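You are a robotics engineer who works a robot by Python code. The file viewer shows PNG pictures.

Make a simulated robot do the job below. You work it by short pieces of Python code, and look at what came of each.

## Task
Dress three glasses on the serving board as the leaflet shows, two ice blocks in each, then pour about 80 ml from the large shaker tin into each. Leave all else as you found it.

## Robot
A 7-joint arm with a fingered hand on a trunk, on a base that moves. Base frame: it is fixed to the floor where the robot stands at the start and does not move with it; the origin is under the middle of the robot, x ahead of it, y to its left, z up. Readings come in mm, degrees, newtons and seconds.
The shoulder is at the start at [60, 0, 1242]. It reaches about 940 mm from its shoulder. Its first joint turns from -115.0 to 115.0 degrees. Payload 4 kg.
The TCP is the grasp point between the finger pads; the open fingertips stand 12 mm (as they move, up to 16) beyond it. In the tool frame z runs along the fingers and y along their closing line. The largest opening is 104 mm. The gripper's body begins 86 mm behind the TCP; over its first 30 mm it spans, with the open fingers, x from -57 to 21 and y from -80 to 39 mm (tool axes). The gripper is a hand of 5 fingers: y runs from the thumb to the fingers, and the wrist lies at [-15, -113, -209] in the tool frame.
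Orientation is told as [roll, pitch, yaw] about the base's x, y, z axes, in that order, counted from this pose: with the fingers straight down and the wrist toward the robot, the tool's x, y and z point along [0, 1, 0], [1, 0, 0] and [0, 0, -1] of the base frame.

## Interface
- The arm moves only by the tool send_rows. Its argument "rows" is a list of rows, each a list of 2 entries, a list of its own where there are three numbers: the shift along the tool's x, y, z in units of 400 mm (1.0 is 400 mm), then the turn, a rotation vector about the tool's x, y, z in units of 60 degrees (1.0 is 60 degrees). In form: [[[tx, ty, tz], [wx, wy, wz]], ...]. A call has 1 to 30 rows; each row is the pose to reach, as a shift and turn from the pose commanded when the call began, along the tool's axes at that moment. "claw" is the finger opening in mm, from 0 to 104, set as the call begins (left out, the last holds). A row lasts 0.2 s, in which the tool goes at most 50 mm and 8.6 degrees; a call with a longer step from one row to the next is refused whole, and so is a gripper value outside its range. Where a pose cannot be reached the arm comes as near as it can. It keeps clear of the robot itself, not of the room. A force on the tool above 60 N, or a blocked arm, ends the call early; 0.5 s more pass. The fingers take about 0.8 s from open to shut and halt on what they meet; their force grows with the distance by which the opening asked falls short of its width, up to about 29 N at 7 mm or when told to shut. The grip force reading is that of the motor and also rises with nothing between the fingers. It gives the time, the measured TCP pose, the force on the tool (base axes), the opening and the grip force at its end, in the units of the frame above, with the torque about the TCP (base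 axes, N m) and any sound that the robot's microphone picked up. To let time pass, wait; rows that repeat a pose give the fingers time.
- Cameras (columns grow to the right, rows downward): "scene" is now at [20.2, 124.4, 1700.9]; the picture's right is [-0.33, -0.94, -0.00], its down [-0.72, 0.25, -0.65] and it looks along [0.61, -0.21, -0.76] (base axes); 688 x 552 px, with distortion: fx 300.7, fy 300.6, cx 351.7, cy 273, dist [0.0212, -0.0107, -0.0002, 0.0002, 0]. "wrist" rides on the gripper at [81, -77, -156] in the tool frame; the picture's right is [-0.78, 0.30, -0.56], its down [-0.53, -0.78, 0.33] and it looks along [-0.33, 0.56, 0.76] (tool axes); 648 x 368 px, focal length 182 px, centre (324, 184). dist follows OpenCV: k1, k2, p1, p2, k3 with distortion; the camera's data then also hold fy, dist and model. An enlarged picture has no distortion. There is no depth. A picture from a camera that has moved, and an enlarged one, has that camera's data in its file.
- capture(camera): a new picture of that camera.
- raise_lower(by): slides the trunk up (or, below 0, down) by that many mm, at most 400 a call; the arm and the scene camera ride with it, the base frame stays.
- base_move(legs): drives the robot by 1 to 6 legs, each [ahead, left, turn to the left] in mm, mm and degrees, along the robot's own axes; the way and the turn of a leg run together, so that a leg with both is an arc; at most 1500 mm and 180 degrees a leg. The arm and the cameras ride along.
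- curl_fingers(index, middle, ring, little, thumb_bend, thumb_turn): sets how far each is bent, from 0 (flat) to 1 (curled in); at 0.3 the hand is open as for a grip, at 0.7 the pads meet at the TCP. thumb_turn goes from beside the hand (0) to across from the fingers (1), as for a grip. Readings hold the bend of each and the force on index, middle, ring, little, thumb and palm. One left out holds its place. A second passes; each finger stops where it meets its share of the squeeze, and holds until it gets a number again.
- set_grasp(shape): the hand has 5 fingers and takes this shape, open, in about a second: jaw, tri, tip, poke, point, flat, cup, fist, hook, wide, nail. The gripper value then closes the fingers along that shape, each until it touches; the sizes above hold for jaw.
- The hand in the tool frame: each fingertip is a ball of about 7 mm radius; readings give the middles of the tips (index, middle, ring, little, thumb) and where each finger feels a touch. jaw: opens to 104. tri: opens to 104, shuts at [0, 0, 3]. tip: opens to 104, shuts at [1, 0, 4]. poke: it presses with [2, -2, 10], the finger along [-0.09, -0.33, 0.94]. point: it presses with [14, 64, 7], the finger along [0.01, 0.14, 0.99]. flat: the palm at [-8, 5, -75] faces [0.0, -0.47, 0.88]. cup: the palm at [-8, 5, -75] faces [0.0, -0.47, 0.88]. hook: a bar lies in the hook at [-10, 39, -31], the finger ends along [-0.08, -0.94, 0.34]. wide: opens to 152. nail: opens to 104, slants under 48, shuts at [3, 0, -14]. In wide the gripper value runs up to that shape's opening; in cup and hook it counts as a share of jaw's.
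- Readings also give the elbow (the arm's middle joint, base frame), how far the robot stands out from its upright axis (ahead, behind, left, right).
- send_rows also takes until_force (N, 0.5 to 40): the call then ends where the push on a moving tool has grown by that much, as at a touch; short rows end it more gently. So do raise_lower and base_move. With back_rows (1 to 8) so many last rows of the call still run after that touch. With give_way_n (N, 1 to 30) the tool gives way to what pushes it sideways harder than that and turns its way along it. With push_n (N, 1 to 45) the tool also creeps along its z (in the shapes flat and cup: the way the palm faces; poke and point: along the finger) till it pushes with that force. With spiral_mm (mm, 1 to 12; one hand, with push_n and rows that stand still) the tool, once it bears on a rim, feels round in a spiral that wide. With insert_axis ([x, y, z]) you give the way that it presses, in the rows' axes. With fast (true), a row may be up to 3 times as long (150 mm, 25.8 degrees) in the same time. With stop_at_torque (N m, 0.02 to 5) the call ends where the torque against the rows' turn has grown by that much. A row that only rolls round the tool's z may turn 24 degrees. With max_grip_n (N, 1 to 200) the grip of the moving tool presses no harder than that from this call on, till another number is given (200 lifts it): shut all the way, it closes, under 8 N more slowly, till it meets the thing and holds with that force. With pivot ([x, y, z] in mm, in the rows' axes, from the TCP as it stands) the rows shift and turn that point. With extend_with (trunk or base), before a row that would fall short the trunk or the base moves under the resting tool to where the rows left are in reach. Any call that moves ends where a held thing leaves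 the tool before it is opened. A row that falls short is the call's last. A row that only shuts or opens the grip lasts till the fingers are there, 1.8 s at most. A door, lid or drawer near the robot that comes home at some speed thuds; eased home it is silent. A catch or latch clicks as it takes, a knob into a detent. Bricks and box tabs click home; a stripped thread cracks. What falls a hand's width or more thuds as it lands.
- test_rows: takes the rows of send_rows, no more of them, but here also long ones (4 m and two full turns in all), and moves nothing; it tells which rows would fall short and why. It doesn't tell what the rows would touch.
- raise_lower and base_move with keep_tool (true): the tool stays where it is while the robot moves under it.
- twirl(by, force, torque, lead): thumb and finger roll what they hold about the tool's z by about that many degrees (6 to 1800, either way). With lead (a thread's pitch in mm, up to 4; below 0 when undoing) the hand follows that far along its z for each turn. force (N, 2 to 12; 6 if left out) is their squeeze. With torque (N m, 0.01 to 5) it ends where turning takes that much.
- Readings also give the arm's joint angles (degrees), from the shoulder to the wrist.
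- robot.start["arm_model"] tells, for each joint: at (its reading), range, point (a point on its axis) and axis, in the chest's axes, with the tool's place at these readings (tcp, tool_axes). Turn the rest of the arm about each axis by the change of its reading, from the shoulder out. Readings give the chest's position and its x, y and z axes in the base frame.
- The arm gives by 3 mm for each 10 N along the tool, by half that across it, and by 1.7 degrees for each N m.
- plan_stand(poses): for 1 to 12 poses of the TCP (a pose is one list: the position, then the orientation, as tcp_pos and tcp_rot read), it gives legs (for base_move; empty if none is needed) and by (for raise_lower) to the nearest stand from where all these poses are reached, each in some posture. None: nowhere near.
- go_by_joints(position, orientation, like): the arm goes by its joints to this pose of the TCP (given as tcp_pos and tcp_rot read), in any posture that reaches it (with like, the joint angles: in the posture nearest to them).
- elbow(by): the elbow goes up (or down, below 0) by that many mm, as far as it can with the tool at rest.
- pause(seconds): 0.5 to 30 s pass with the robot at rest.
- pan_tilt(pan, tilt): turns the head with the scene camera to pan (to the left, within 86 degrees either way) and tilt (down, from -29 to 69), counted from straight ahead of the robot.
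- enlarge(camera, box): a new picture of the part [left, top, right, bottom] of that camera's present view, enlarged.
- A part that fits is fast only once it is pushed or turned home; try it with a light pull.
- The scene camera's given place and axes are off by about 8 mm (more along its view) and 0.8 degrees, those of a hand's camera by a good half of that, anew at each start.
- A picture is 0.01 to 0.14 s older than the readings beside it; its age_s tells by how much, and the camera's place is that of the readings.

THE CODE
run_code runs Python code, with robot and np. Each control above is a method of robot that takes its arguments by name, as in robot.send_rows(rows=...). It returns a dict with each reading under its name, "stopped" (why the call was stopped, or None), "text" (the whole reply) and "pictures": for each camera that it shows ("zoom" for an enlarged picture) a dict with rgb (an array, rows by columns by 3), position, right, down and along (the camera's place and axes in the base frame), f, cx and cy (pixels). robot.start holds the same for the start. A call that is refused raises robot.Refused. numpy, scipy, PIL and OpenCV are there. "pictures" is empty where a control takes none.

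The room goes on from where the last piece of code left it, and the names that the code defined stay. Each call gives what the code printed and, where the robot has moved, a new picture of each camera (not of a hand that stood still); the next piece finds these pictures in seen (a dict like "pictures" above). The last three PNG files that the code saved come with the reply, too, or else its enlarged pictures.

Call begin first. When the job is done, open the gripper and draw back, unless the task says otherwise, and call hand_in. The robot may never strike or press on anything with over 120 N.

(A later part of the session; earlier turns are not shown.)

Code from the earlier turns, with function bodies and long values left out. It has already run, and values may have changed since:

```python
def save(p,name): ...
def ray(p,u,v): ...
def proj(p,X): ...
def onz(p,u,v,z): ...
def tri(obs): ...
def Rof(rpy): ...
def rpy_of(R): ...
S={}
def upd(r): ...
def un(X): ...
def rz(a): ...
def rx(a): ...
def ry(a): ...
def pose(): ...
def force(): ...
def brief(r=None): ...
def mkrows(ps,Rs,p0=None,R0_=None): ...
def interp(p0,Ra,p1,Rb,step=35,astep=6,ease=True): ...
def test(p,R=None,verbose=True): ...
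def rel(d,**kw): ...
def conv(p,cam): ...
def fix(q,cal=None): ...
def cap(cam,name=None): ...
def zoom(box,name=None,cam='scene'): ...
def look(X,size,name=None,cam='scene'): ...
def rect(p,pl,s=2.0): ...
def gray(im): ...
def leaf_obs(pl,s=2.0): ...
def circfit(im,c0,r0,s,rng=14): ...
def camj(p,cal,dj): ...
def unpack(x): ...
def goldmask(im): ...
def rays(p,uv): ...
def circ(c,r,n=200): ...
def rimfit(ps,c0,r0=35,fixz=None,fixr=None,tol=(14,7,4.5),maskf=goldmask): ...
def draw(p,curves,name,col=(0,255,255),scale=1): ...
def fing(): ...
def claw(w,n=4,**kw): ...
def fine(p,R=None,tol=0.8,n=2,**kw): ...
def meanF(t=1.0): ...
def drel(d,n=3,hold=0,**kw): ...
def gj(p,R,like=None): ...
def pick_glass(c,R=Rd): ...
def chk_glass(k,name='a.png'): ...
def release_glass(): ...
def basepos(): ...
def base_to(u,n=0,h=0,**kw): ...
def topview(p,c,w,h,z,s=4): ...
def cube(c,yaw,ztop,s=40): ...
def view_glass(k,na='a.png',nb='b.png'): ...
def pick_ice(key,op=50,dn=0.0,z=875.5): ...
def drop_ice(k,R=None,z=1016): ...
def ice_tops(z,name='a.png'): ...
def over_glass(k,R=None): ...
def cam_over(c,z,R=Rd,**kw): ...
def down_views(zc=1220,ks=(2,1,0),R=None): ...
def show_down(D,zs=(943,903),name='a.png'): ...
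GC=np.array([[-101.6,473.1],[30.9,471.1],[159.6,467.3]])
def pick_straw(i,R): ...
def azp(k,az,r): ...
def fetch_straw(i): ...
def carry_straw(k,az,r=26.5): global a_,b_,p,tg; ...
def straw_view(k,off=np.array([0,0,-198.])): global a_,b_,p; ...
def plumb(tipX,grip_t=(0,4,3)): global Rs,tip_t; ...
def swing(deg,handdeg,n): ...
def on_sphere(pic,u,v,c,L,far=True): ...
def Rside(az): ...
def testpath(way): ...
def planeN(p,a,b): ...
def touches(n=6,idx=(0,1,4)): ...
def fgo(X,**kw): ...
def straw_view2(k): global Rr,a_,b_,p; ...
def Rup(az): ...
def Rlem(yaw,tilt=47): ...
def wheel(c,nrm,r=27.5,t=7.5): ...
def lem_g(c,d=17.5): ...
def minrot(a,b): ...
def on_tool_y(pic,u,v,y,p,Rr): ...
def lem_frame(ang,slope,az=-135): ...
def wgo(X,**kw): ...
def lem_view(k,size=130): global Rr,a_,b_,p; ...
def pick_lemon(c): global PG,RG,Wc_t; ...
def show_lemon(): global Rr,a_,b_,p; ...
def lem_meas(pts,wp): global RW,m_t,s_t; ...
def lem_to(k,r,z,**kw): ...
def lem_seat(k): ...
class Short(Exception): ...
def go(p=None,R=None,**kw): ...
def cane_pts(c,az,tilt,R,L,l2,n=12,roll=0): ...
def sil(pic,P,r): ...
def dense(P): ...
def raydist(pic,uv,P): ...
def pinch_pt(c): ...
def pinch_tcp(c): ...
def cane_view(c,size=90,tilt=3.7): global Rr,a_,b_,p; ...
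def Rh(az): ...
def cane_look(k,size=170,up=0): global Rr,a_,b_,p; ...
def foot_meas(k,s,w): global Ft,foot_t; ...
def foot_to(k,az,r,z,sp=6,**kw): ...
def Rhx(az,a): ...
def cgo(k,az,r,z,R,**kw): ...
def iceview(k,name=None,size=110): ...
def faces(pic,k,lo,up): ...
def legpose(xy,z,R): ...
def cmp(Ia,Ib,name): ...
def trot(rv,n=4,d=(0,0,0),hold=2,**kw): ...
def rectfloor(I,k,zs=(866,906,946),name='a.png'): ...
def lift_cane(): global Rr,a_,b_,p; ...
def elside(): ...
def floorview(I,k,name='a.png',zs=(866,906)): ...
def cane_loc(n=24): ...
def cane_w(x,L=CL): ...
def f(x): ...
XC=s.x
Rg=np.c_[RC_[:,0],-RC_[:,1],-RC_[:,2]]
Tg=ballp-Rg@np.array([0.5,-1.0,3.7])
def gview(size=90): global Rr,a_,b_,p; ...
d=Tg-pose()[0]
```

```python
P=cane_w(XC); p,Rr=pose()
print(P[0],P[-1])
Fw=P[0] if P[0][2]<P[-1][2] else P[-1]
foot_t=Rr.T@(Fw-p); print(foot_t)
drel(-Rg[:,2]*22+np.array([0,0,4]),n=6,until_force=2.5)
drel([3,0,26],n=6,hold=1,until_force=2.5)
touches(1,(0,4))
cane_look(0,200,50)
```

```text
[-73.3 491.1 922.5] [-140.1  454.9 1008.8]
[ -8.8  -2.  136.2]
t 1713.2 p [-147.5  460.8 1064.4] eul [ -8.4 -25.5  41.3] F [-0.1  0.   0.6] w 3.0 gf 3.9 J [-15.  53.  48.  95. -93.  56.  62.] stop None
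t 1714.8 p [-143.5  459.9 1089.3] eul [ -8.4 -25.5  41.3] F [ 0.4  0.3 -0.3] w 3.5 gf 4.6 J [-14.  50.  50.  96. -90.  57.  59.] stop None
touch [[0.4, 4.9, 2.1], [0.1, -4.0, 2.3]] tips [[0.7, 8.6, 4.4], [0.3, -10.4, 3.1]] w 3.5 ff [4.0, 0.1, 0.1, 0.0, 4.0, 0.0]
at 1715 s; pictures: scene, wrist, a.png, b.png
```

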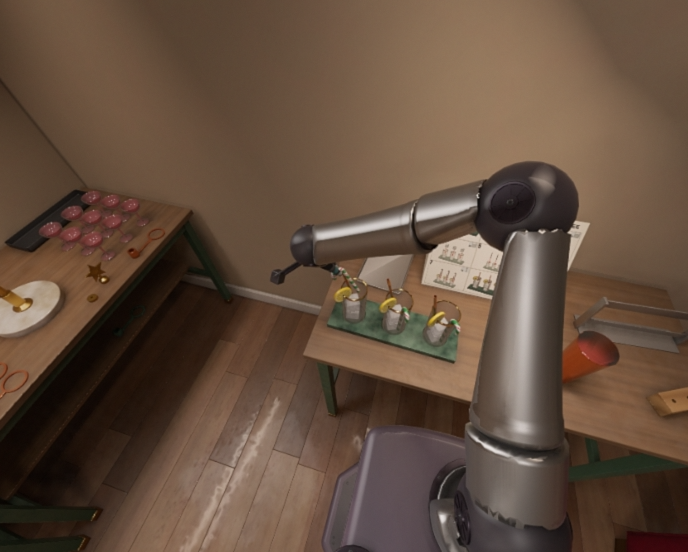

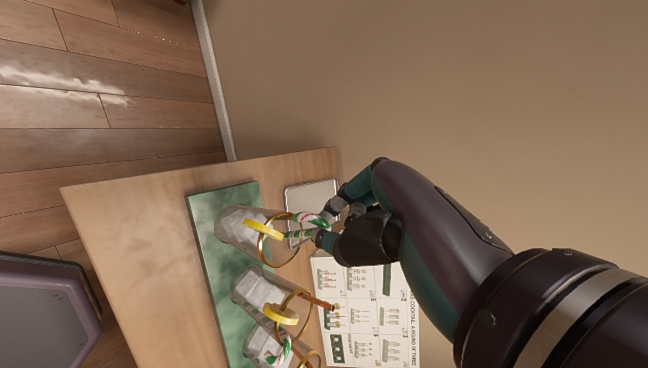

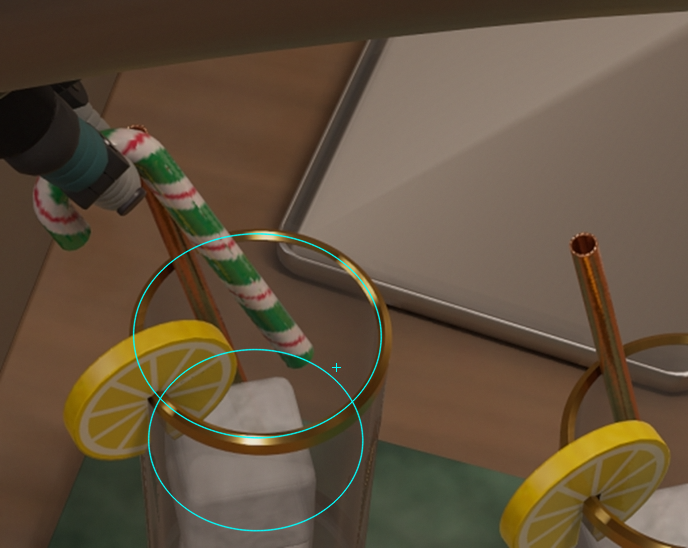

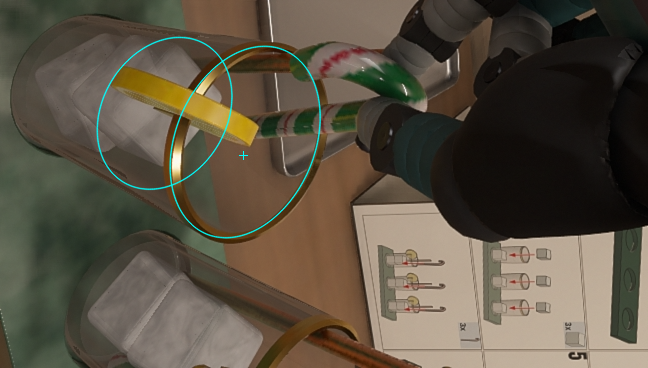

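```python
k=0
pA=np.r_[GC[0]+[0,-3],1108]
print(testpath([(pA,Rh(222)),(np.r_[GC[0]+[3,-10],1108],Rh(285))]))
go(pA,Rh(222),step=8,astep=3)
go(np.r_[GC[0]+[3,-10],1108],Rh(285),step=8,astep=5,hold=1)
touches(1,(0,4))
cane_look(0,200,40)
```

```text
6 every row is in reach
fingertips at the last pose, as now bent (base frame): [[225.0, 415.0, 1105.0], [240.0, 418.0, 1163.0], [250.0, 433.0, 1170.0], [257.0, 443.0, 1176.0], [242.0, 407.0, 1105.0]]
None
t 1718.1 p [-102.4  469.6 1107.8] eul [-0.5  0.3 42. ] F [-0.2 -0.4 -1. ] w 1.4 gf 3.8 J [ 14.  48.  61. 106. -84.  29.  53.] stop None
t 1721.5 p [ -96.6  465.6 1107.6] eul [ -0.2   0.  104.8] F [-0.5  0.2 -0.3] w 0.7 gf 4.1 J [ 22.  80.  88.  86. -54.  61. -47.] stop None
  !! off by 3.2 0.2
touch [[0.2, 4.8, 1.5], [0.2, -3.8, 2.3]] tips [[0.7, 8.6, 4.4], [-0.4, -10.3, 4.2]] w 0.9 ff [4.0, 0.1, 0.1, 0.0, 4.0, 0.1]
at 1722 s; pictures: scene, wrist, a.png, b.png
```

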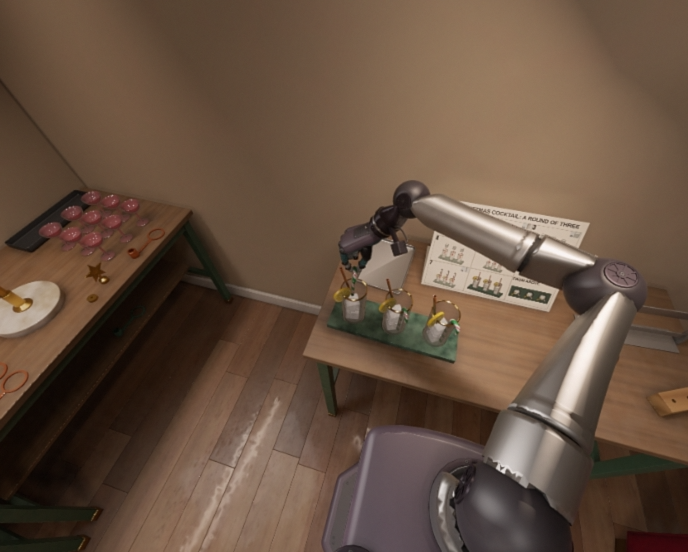

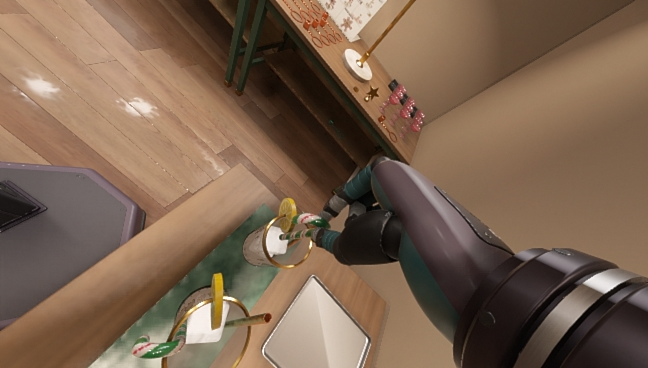

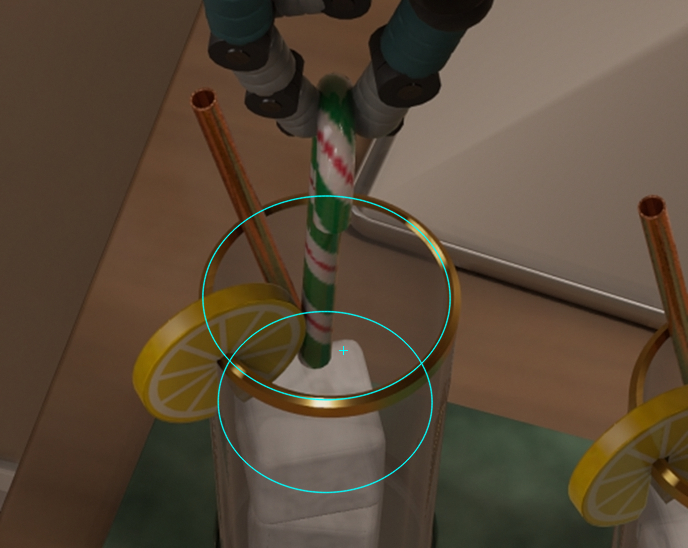

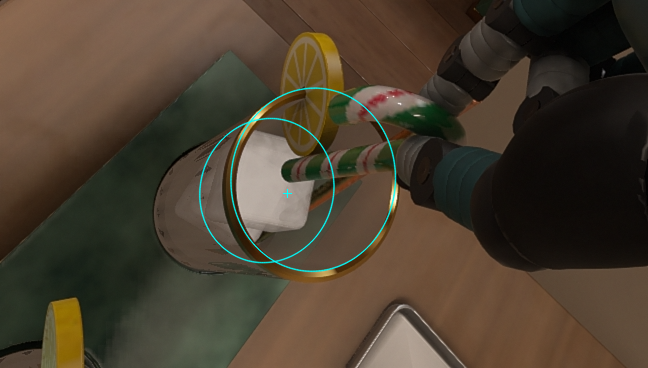

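```python
foot_meas(0,(315,357),(288,171))
iceview(0,'c.png',110)
```

```text
foot [-103.3  468.1  973.6] res [0.2 0.2] tool [ -4.6   6.3 134.1] r 5.3 az -109.0
at 1722 s; pictures: c.png
```

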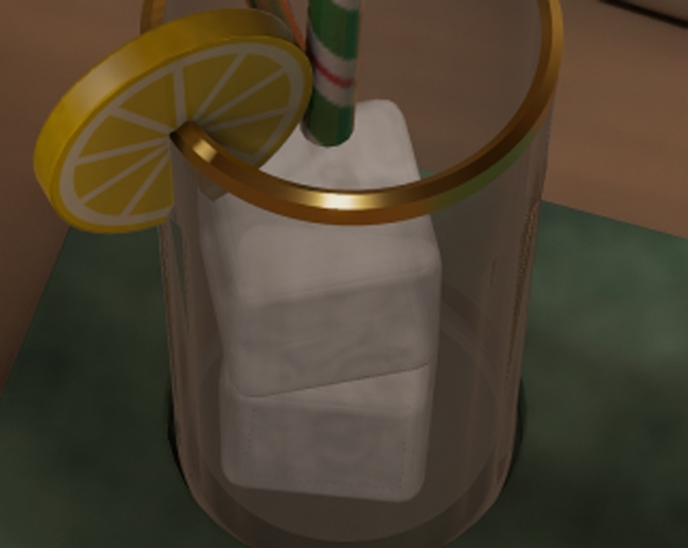

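```python
I=iceview(0,None,130)
W_=look([*GC[0],925],130,None,'wrist')
x=rimfit([look([*GC[0],1001],130,None),look([*GC[0],1001],130,None,'wrist')],[*GC[0],1000],37,fixz=1000)
floorview(I,0,'a.png',zs=(866,906))
floorview(I,0,'b.png',zs=(946,))
floorview(W_,0,'c.png',zs=(906,946))
```

```text
rim [-100.8  474.4 1000.    37.4] n [613, 601] rms 1.81
at 1722 s; pictures: a.png, b.png, c.png
```

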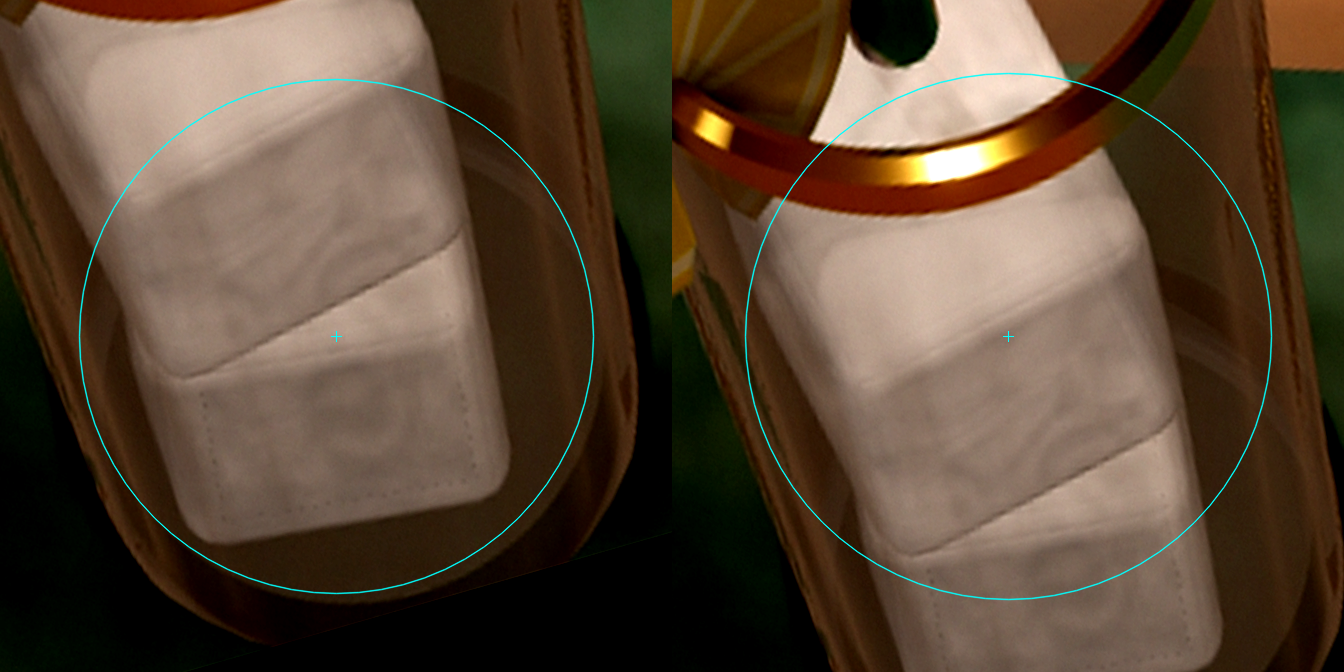

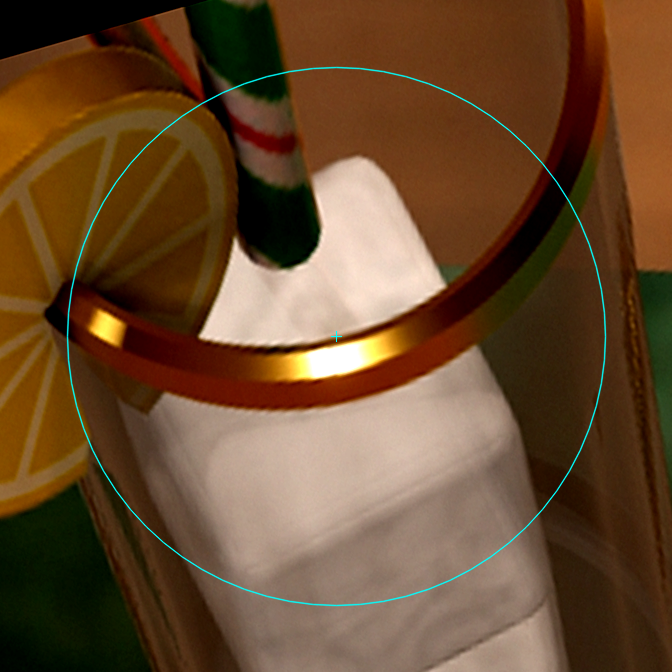

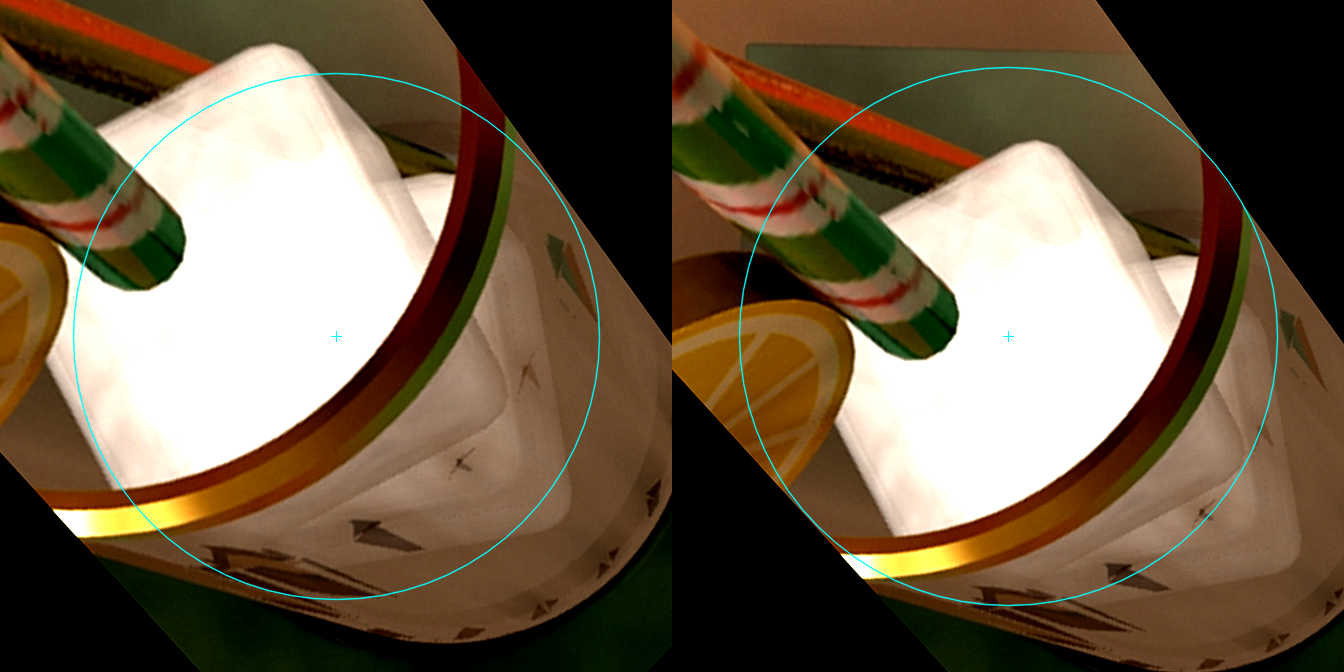

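```python
GC[0]=np.array([-101.0,473.5])
foot_to(0,-75,28.5,958,until_force=2.0)
touches(1,(0,4))
foot_to(0,-77,29.5,925,until_force=1.5)
touches(1,(0,4))
cane_look(0,130,10)
```

```text
t 1723.6 p [ -87.6  442.  1092.7] eul [ -0.2   0.  104.8] F [-0.1 -0.6 -0.2] w 0.5 gf 4.2 J [ 24.  80.  87.  92. -56.  58. -45.] stop None
touch [[-0.1, 4.8, 2.3], [0.0, -4.5, 2.5]] tips [[0.7, 8.6, 4.4], [-0.4, -10.3, 4.2]] w 0.5 ff [4.2, 0.1, 0.0, 0.0, 4.2, 0.0]
t 1726.2 p [ -87.2  442.4 1059. ] eul [ -0.2   0.1 104.8] F [-1.1 -0.9 -0.4] w 0.5 gf 4.6 J [ 24.  84.  84.  93. -58.  55. -46.] stop None
touch [[-0.2, 5.4, 1.8], [-0.2, -4.3, 1.9]] tips [[0.7, 8.6, 4.4], [-0.4, -10.3, 4.2]] w 0.5 ff [4.1, 0.1, 0.0, 0.1, 4.4, 0.1]
at 1727 s; pictures: scene, wrist, a.png, b.png
```

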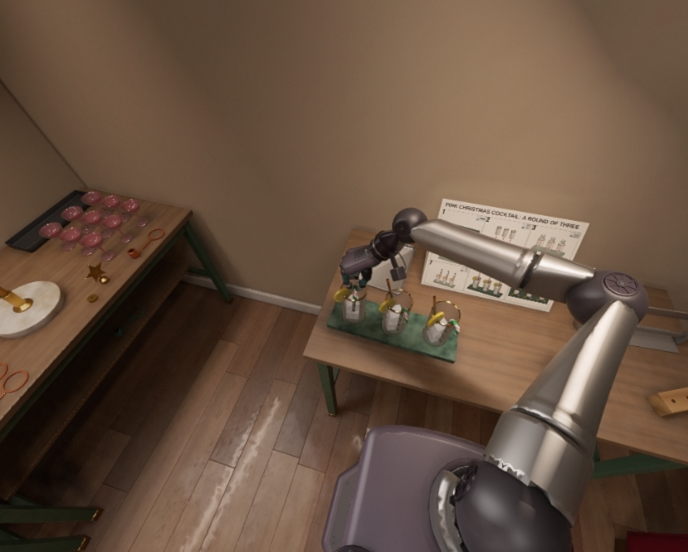

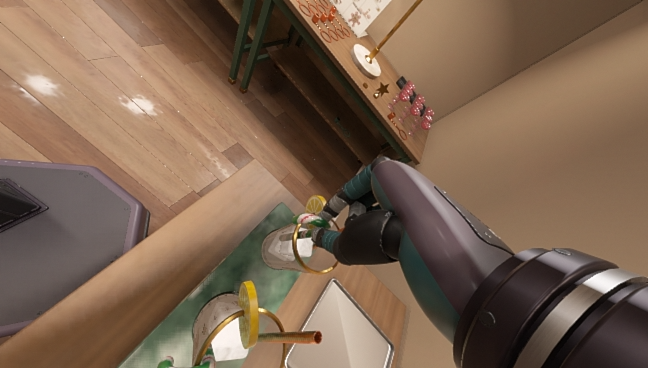

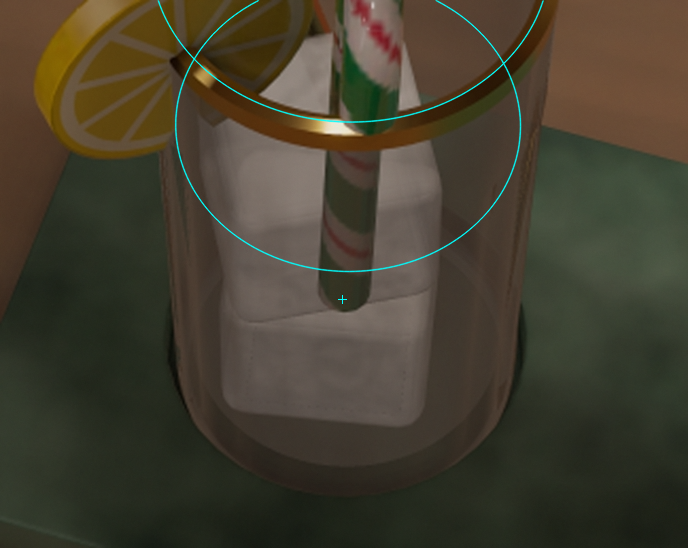

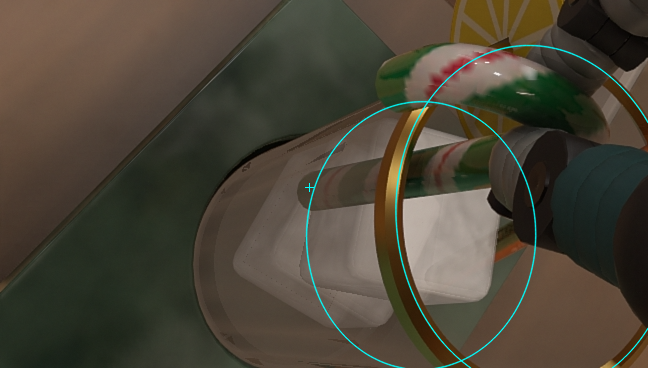

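```python
foot_to(0,-80,31,910,until_force=1.5)
f0=meanF(1.0); print(f0)
foot_to(0,-80,31,896,sp=2.5,until_force=1.8)
print(meanF(1.0)-f0)
touches(1,(0,4))
cane_look(0,130,10)
```

```text
t 1728.2 p [ -88.5  439.9 1044.5] eul [ -0.2   0.1 104.8] F [ 0.2  0.1 -1. ] w 0.0 gf 4.9 J [ 24.  84.  82.  93. -59.  54. -46.] stop None
[0.2 0.  0.1]
t 1731.0 p [ -89.4  441.  1030.4] eul [ -0.2   0.1 104.8] F [ 0.9 -0.4 -0.1] w 0.0 gf 4.8 J [ 23.  85.  82.  93. -60.  53. -46.] stop None
[-0.2 -0.2  0.1]
touch [[1.7, 6.8, -11.8], [nan, nan, nan]] tips [[1.4, 6.6, 3.8], [-0.2, -4.6, 3.0]] w 0.0 ff [1.3, 0.1, 0.0, 0.0, 0.1, 0.0]
at 1732 s; pictures: scene, wrist, a.png, b.png
```

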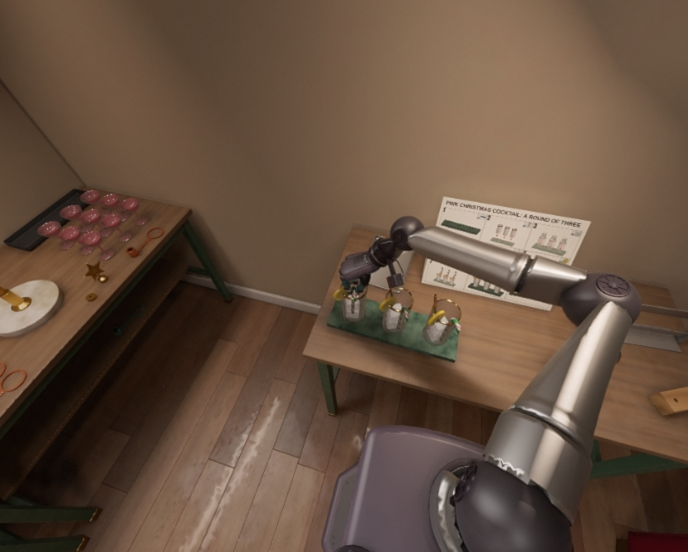

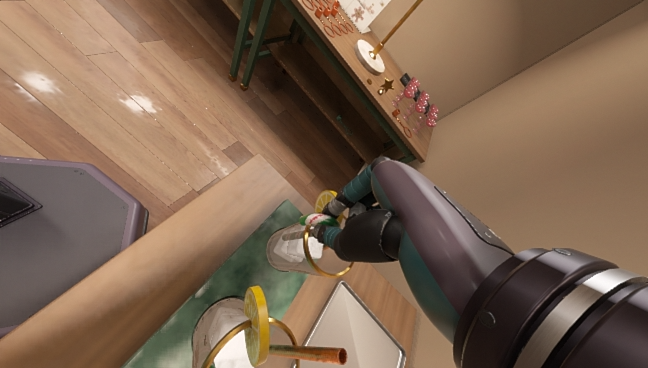

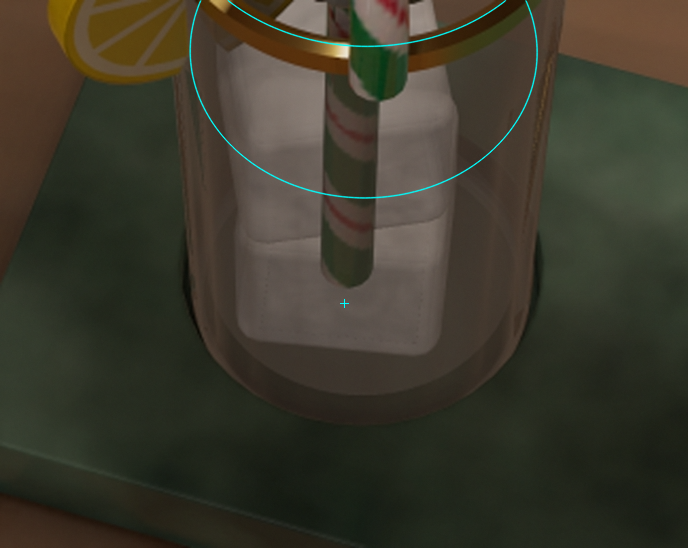

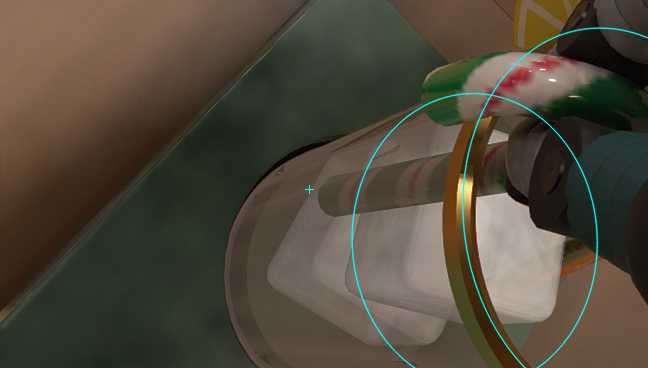

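```python
foot_meas(0,(347,272),(333,195))
a_=look([*GC[0],1010]+np.array([10,-30,0]),110,'a.png'); b_=look(pose()[0],110,'b.png','wrist')
```

```text
foot [-97.3 448.4 901. ] res [0.5 0.5] tool [ -9.3   6.  129.1] r 25.4 az -82.0
at 1732 s; pictures: a.png, b.png
```

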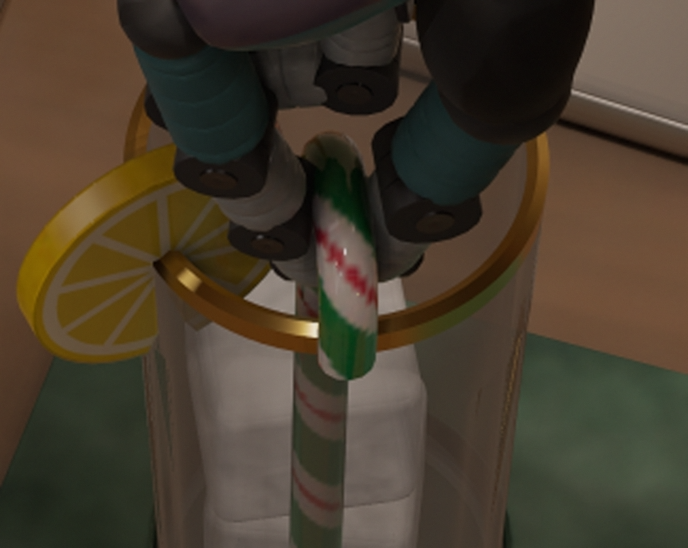

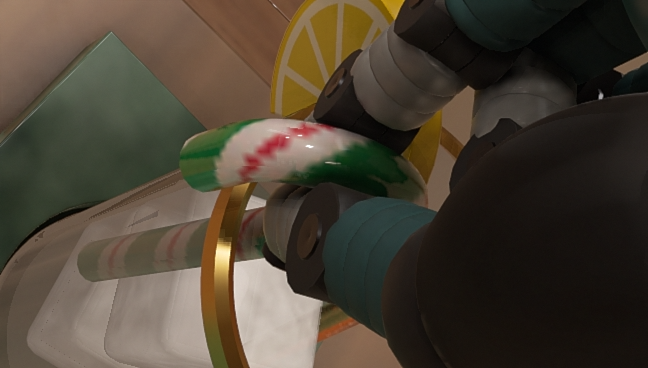

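```python
p=pose()[0]
drel(np.r_[azp(0,-68,37),1023]-p,n=5,hold=1,until_force=1.5)
touches(1,(0,4))
cane_look(0,130,10)
```

```text
t 1733.9 p [ -87.5  438.8 1023.4] eul [ -0.2   0.1 104.8] F [-0.1  0.1  0.4] w 0.0 gf 4.6 J [ 24.  86.  81.  93. -60.  52. -46.] stop None
touch [[2.0, 7.2, -11.5], [nan, nan, nan]] tips [[1.4, 6.6, 3.8], [-0.2, -4.6, 3.0]] w 0.0 ff [1.4, 0.0, 0.1, 0.0, 0.1, 0.1]
at 1734 s; pictures: scene, wrist, a.png, b.png
```

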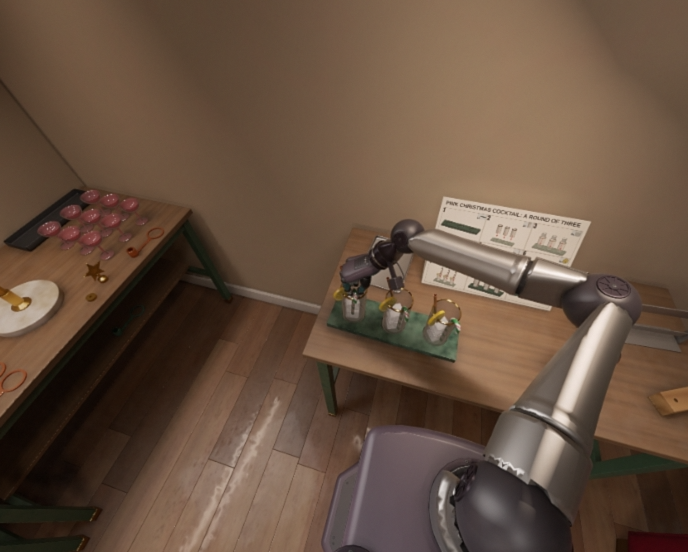

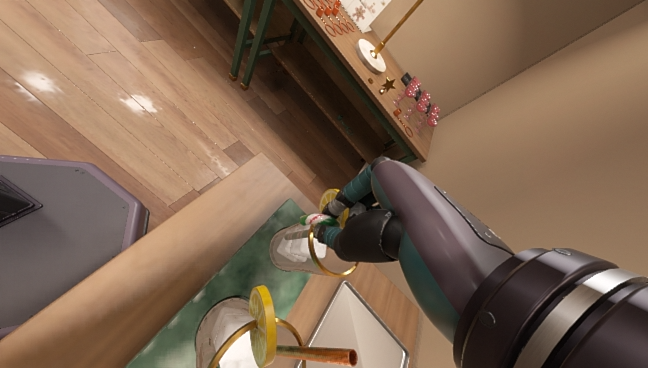

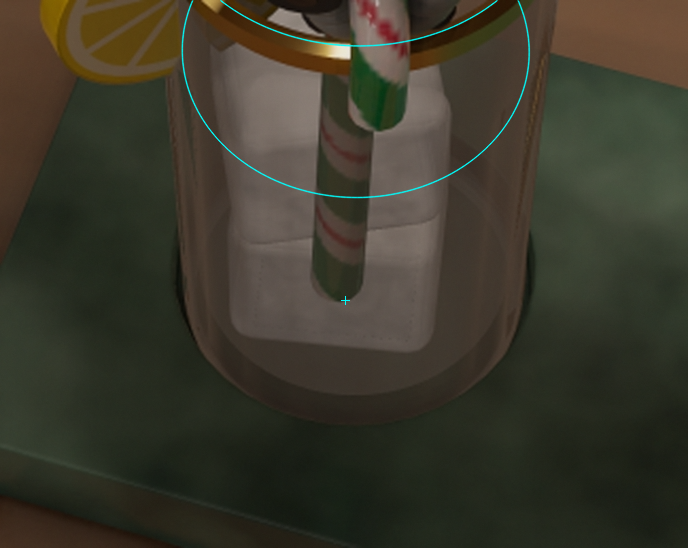

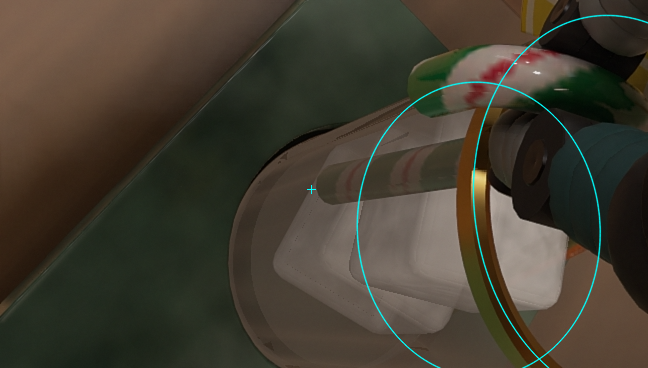

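```python
foot_meas(0,(337,283),(329,185))
a_=look([*GC[0],1005]+np.array([10,-30,0]),110,'a.png'); b_=look(pose()[0],110,'b.png','wrist')
```

```text
foot [-97.7 448.4 896.4] res [0.5 0.5] tool [-12.3   8.  126.8] r 25.3 az -82.0
at 1734 s; pictures: a.png, b.png
```

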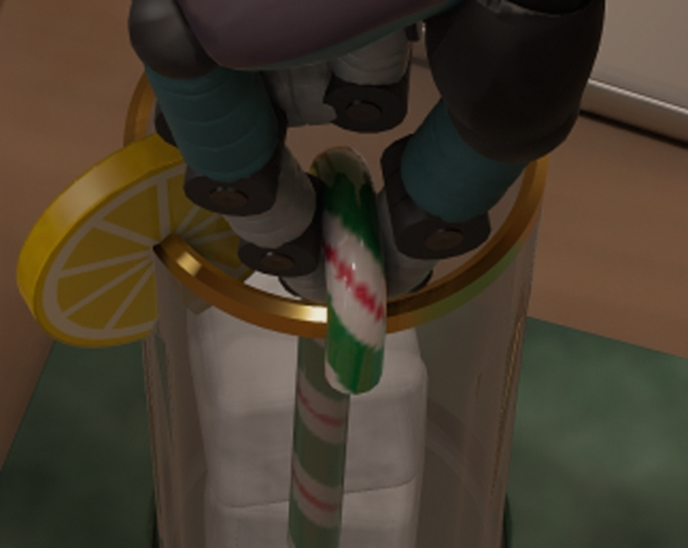

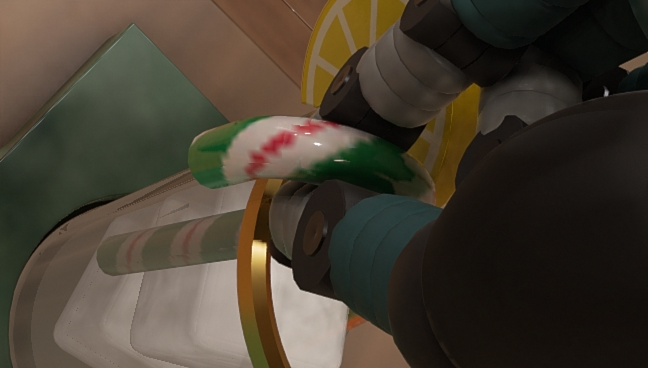

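```python
fine(np.r_[azp(0,-56,38),1019],Rh(300),step=3,astep=3,until_force=2.0)
touches(1,(0,4))
cane_look(0,130,10)
look([*GC[0],1005]+np.array([10,-30,0]),110,'c.png');
```

```text
t 1737.5 p [ -80.9  442.1 1019.3] eul [ -0.3   0.  119.9] F [-0.1  0.   0. ] w 0.0 gf 4.8 J [ 21.  89.  83.  86. -55.  64. -64.] stop None
touch [[2.5, 6.9, -11.8], [nan, nan, nan]] tips [[1.4, 6.6, 3.8], [-0.2, -4.6, 3.0]] w 0.0 ff [1.4, 0.1, 0.1, 0.1, 0.0, 0.0]
at 1738 s; pictures: scene, wrist, a.png, b.png, c.png
```

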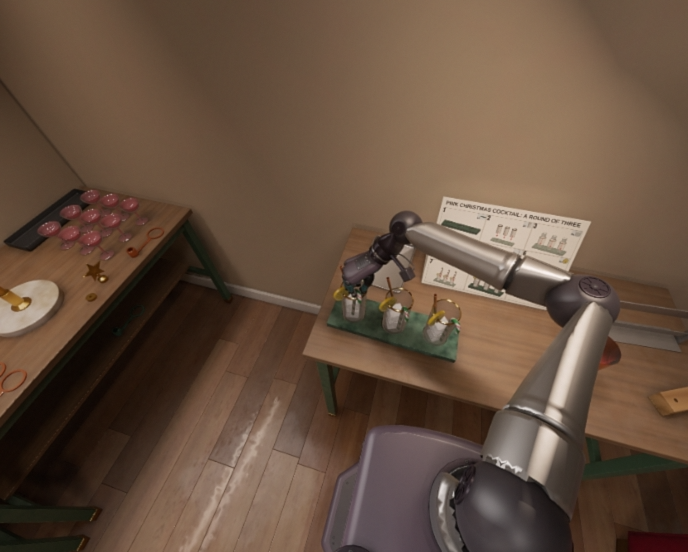

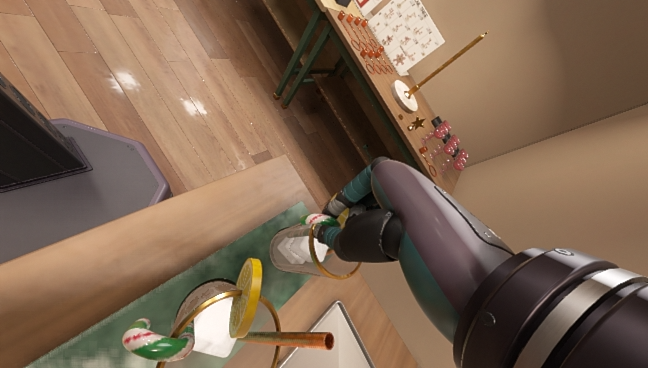

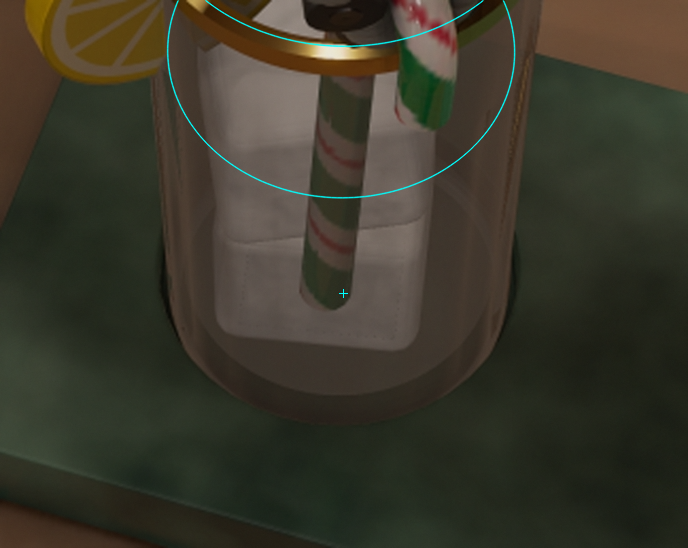

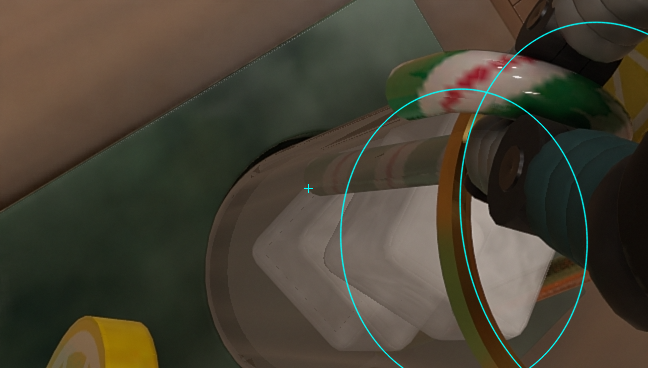

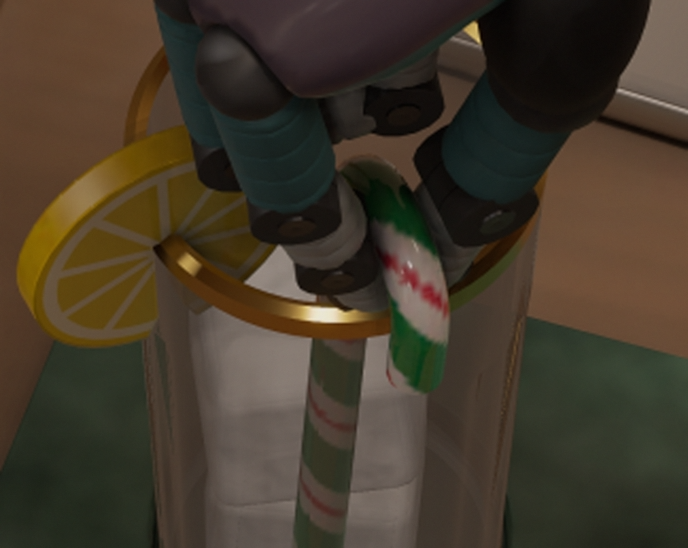

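```python
fine(np.r_[azp(0,-52,38),1016],Rh(305),step=2,astep=3,until_force=2.0)
claw(7,6); brief()
look([*GC[0],975]+np.array([10,-30,0]),170,'a.png')
claw(18,5); brief()
look([*GC[0],975]+np.array([10,-30,0]),170,'b.png'); look(pose()[0],130,'c.png','wrist');
```

```text
t 1740.5 p [ -78.5  441.4 1015.9] eul [  0.1   0.1 125.1] F [ 0.3  0.4 -0.7] w 0.0 gf 4.7 J [ 20.  88.  84.  84. -53.  68. -69.] stop None
t 1742.4 p [ -78.3  441.4 1015.9] eul [  0.1   0.1 125.1] F [-0.3 -0.5 -0.6] w 5.6 gf 0.0 J [ 20.  88.  84.  84. -53.  68. -69.] stop None
t 1744.0 p [ -78.3  441.4 1015.9] eul [  0.1   0.1 125.1] F [-0.3 -0.1  0.4] w 16.8 gf 0.0 J [ 20.  88.  84.  84. -53.  68. -69.] stop None
at 1744 s; pictures: scene, wrist, a.png, b.png, c.png
```

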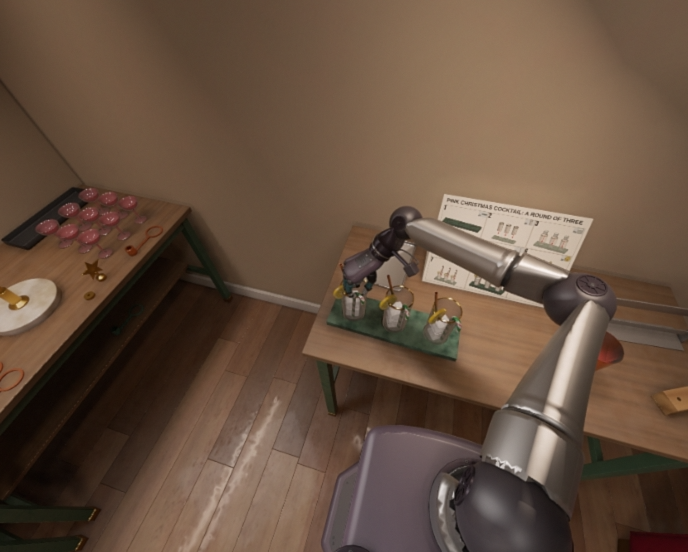

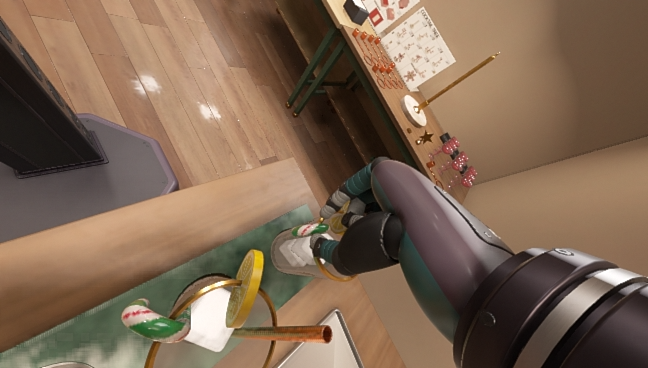

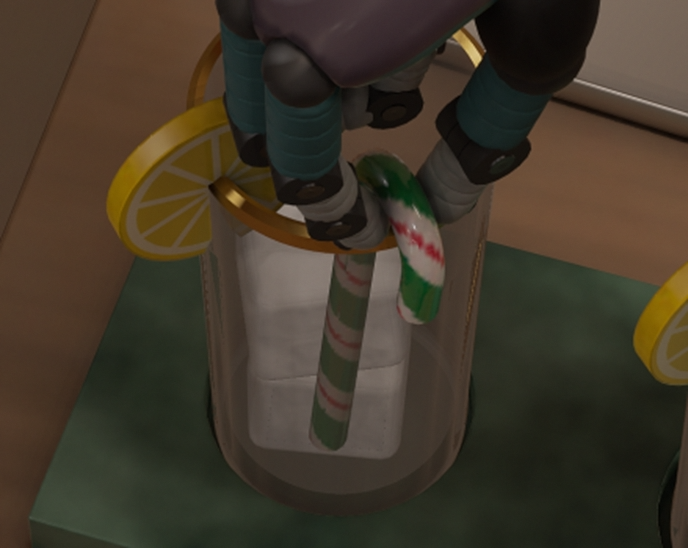

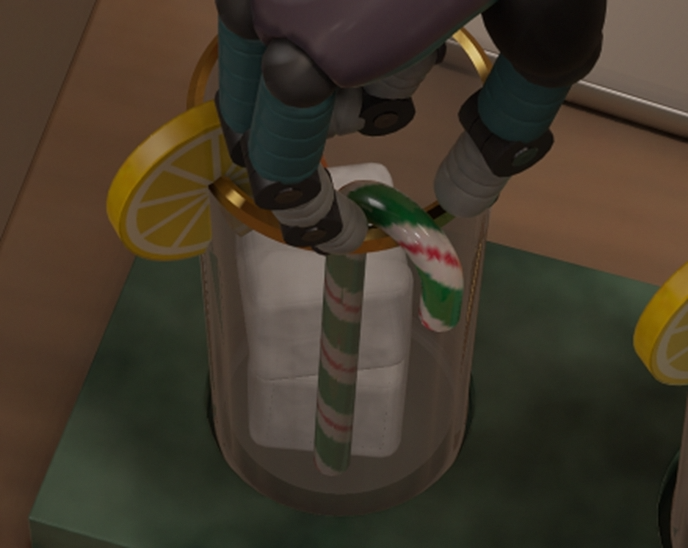

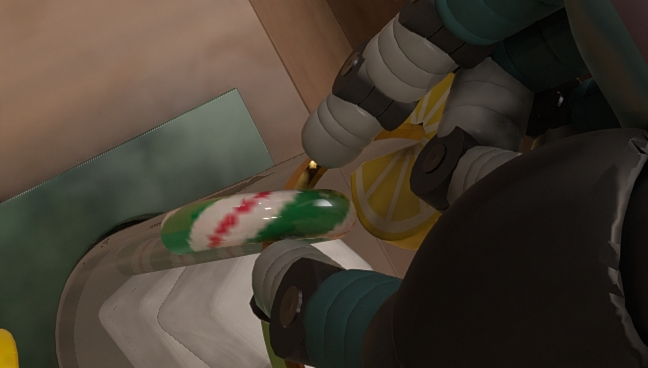

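```python
drel([0,0,30],n=6,until_force=2.0)
drel([0,0,110],n=6,hold=1)
look([30,470,960],480,'a.png'); look([*GC[0],965],190,'b.png'); look([530,470,950],260,'c.png');
```

```text
t 1745.7 p [ -77.   442.3 1045.2] eul [  0.1   0.1 125.1] F [ 0.2 -0.9  0.8] w 16.8 gf 0.1 J [ 20.  86.  86.  84. -51.  70. -68.] stop None
t 1747.5 p [ -78.2  441.1 1156.6] eul [  0.1   0.1 125.1] F [ 0.5 -0.5  0.6] w 16.8 gf 0.1 J [ 20.  77.  93.  81. -44.  78. -64.] stop None
at 1747 s; pictures: scene, wrist, a.png, b.png, c.png
```

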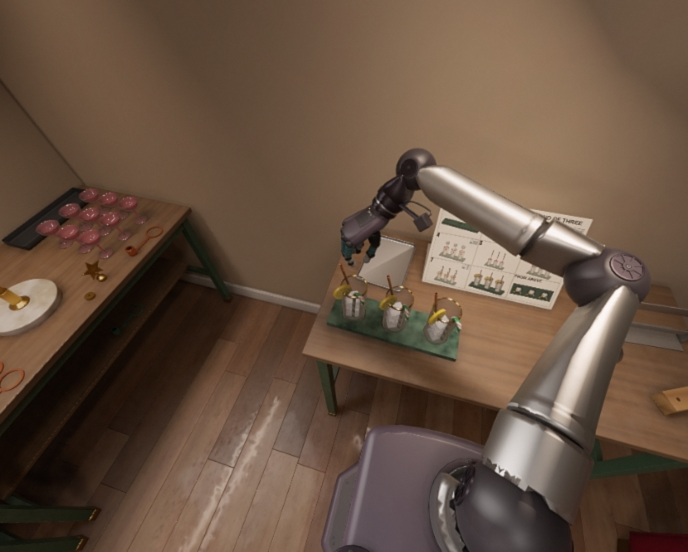

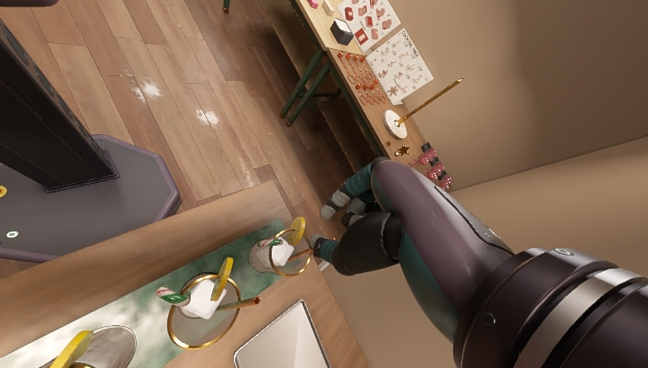

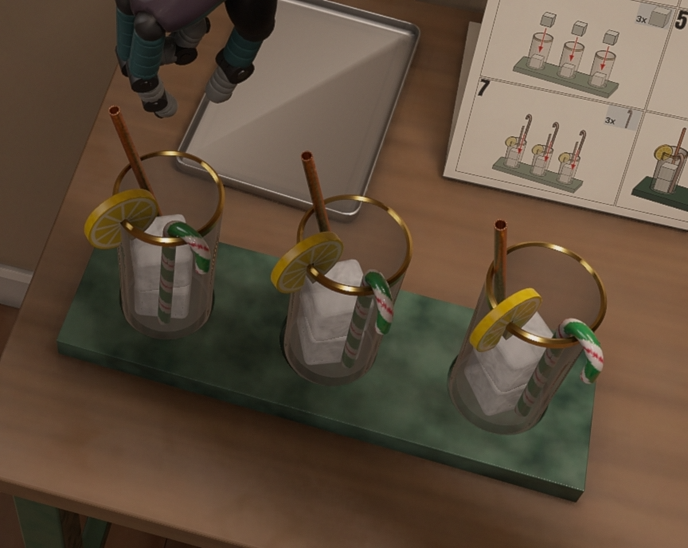

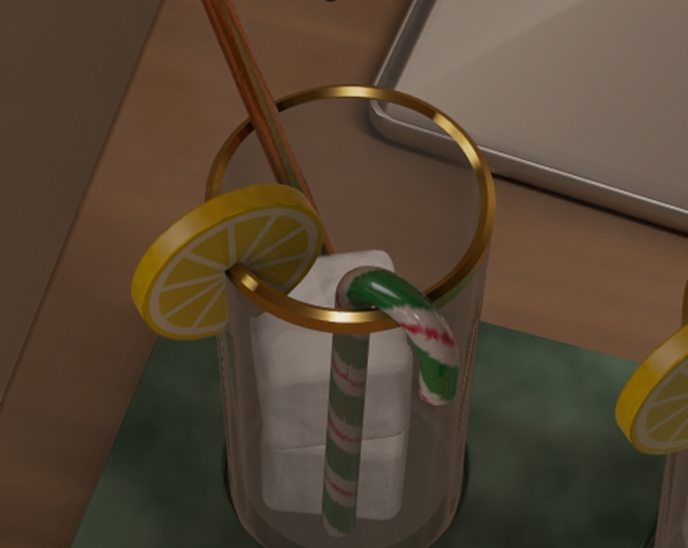

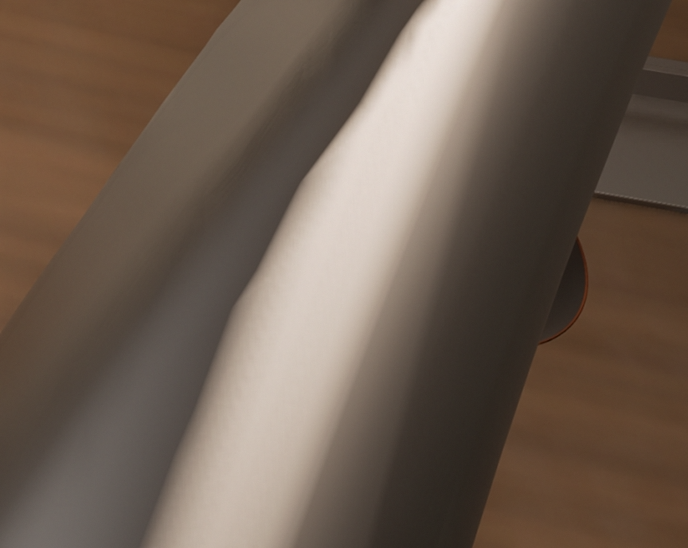

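```python
look([310,700,930],330,'a.png')
look([300,690,900],150,'b.png')
print(S.keys())
```

```text
dict_keys(['stopped', 'text', 't', 'tcp_pos', 'tcp_rot', 'ft_force', 'wrist_torque', 'gripper_width', 'finger_force', 'shape', 'bend', 'finger forces', 'fingertips', 'joint angles', 'elbow', "joints allow a turn about the tool's z of", 'trunk travel left (down, up)', 'robot x, y, heading', 'stands out', 'chest position', 'chest axes', 'head pan, tilt'])
at 1747 s; pictures: a.png, b.png
```

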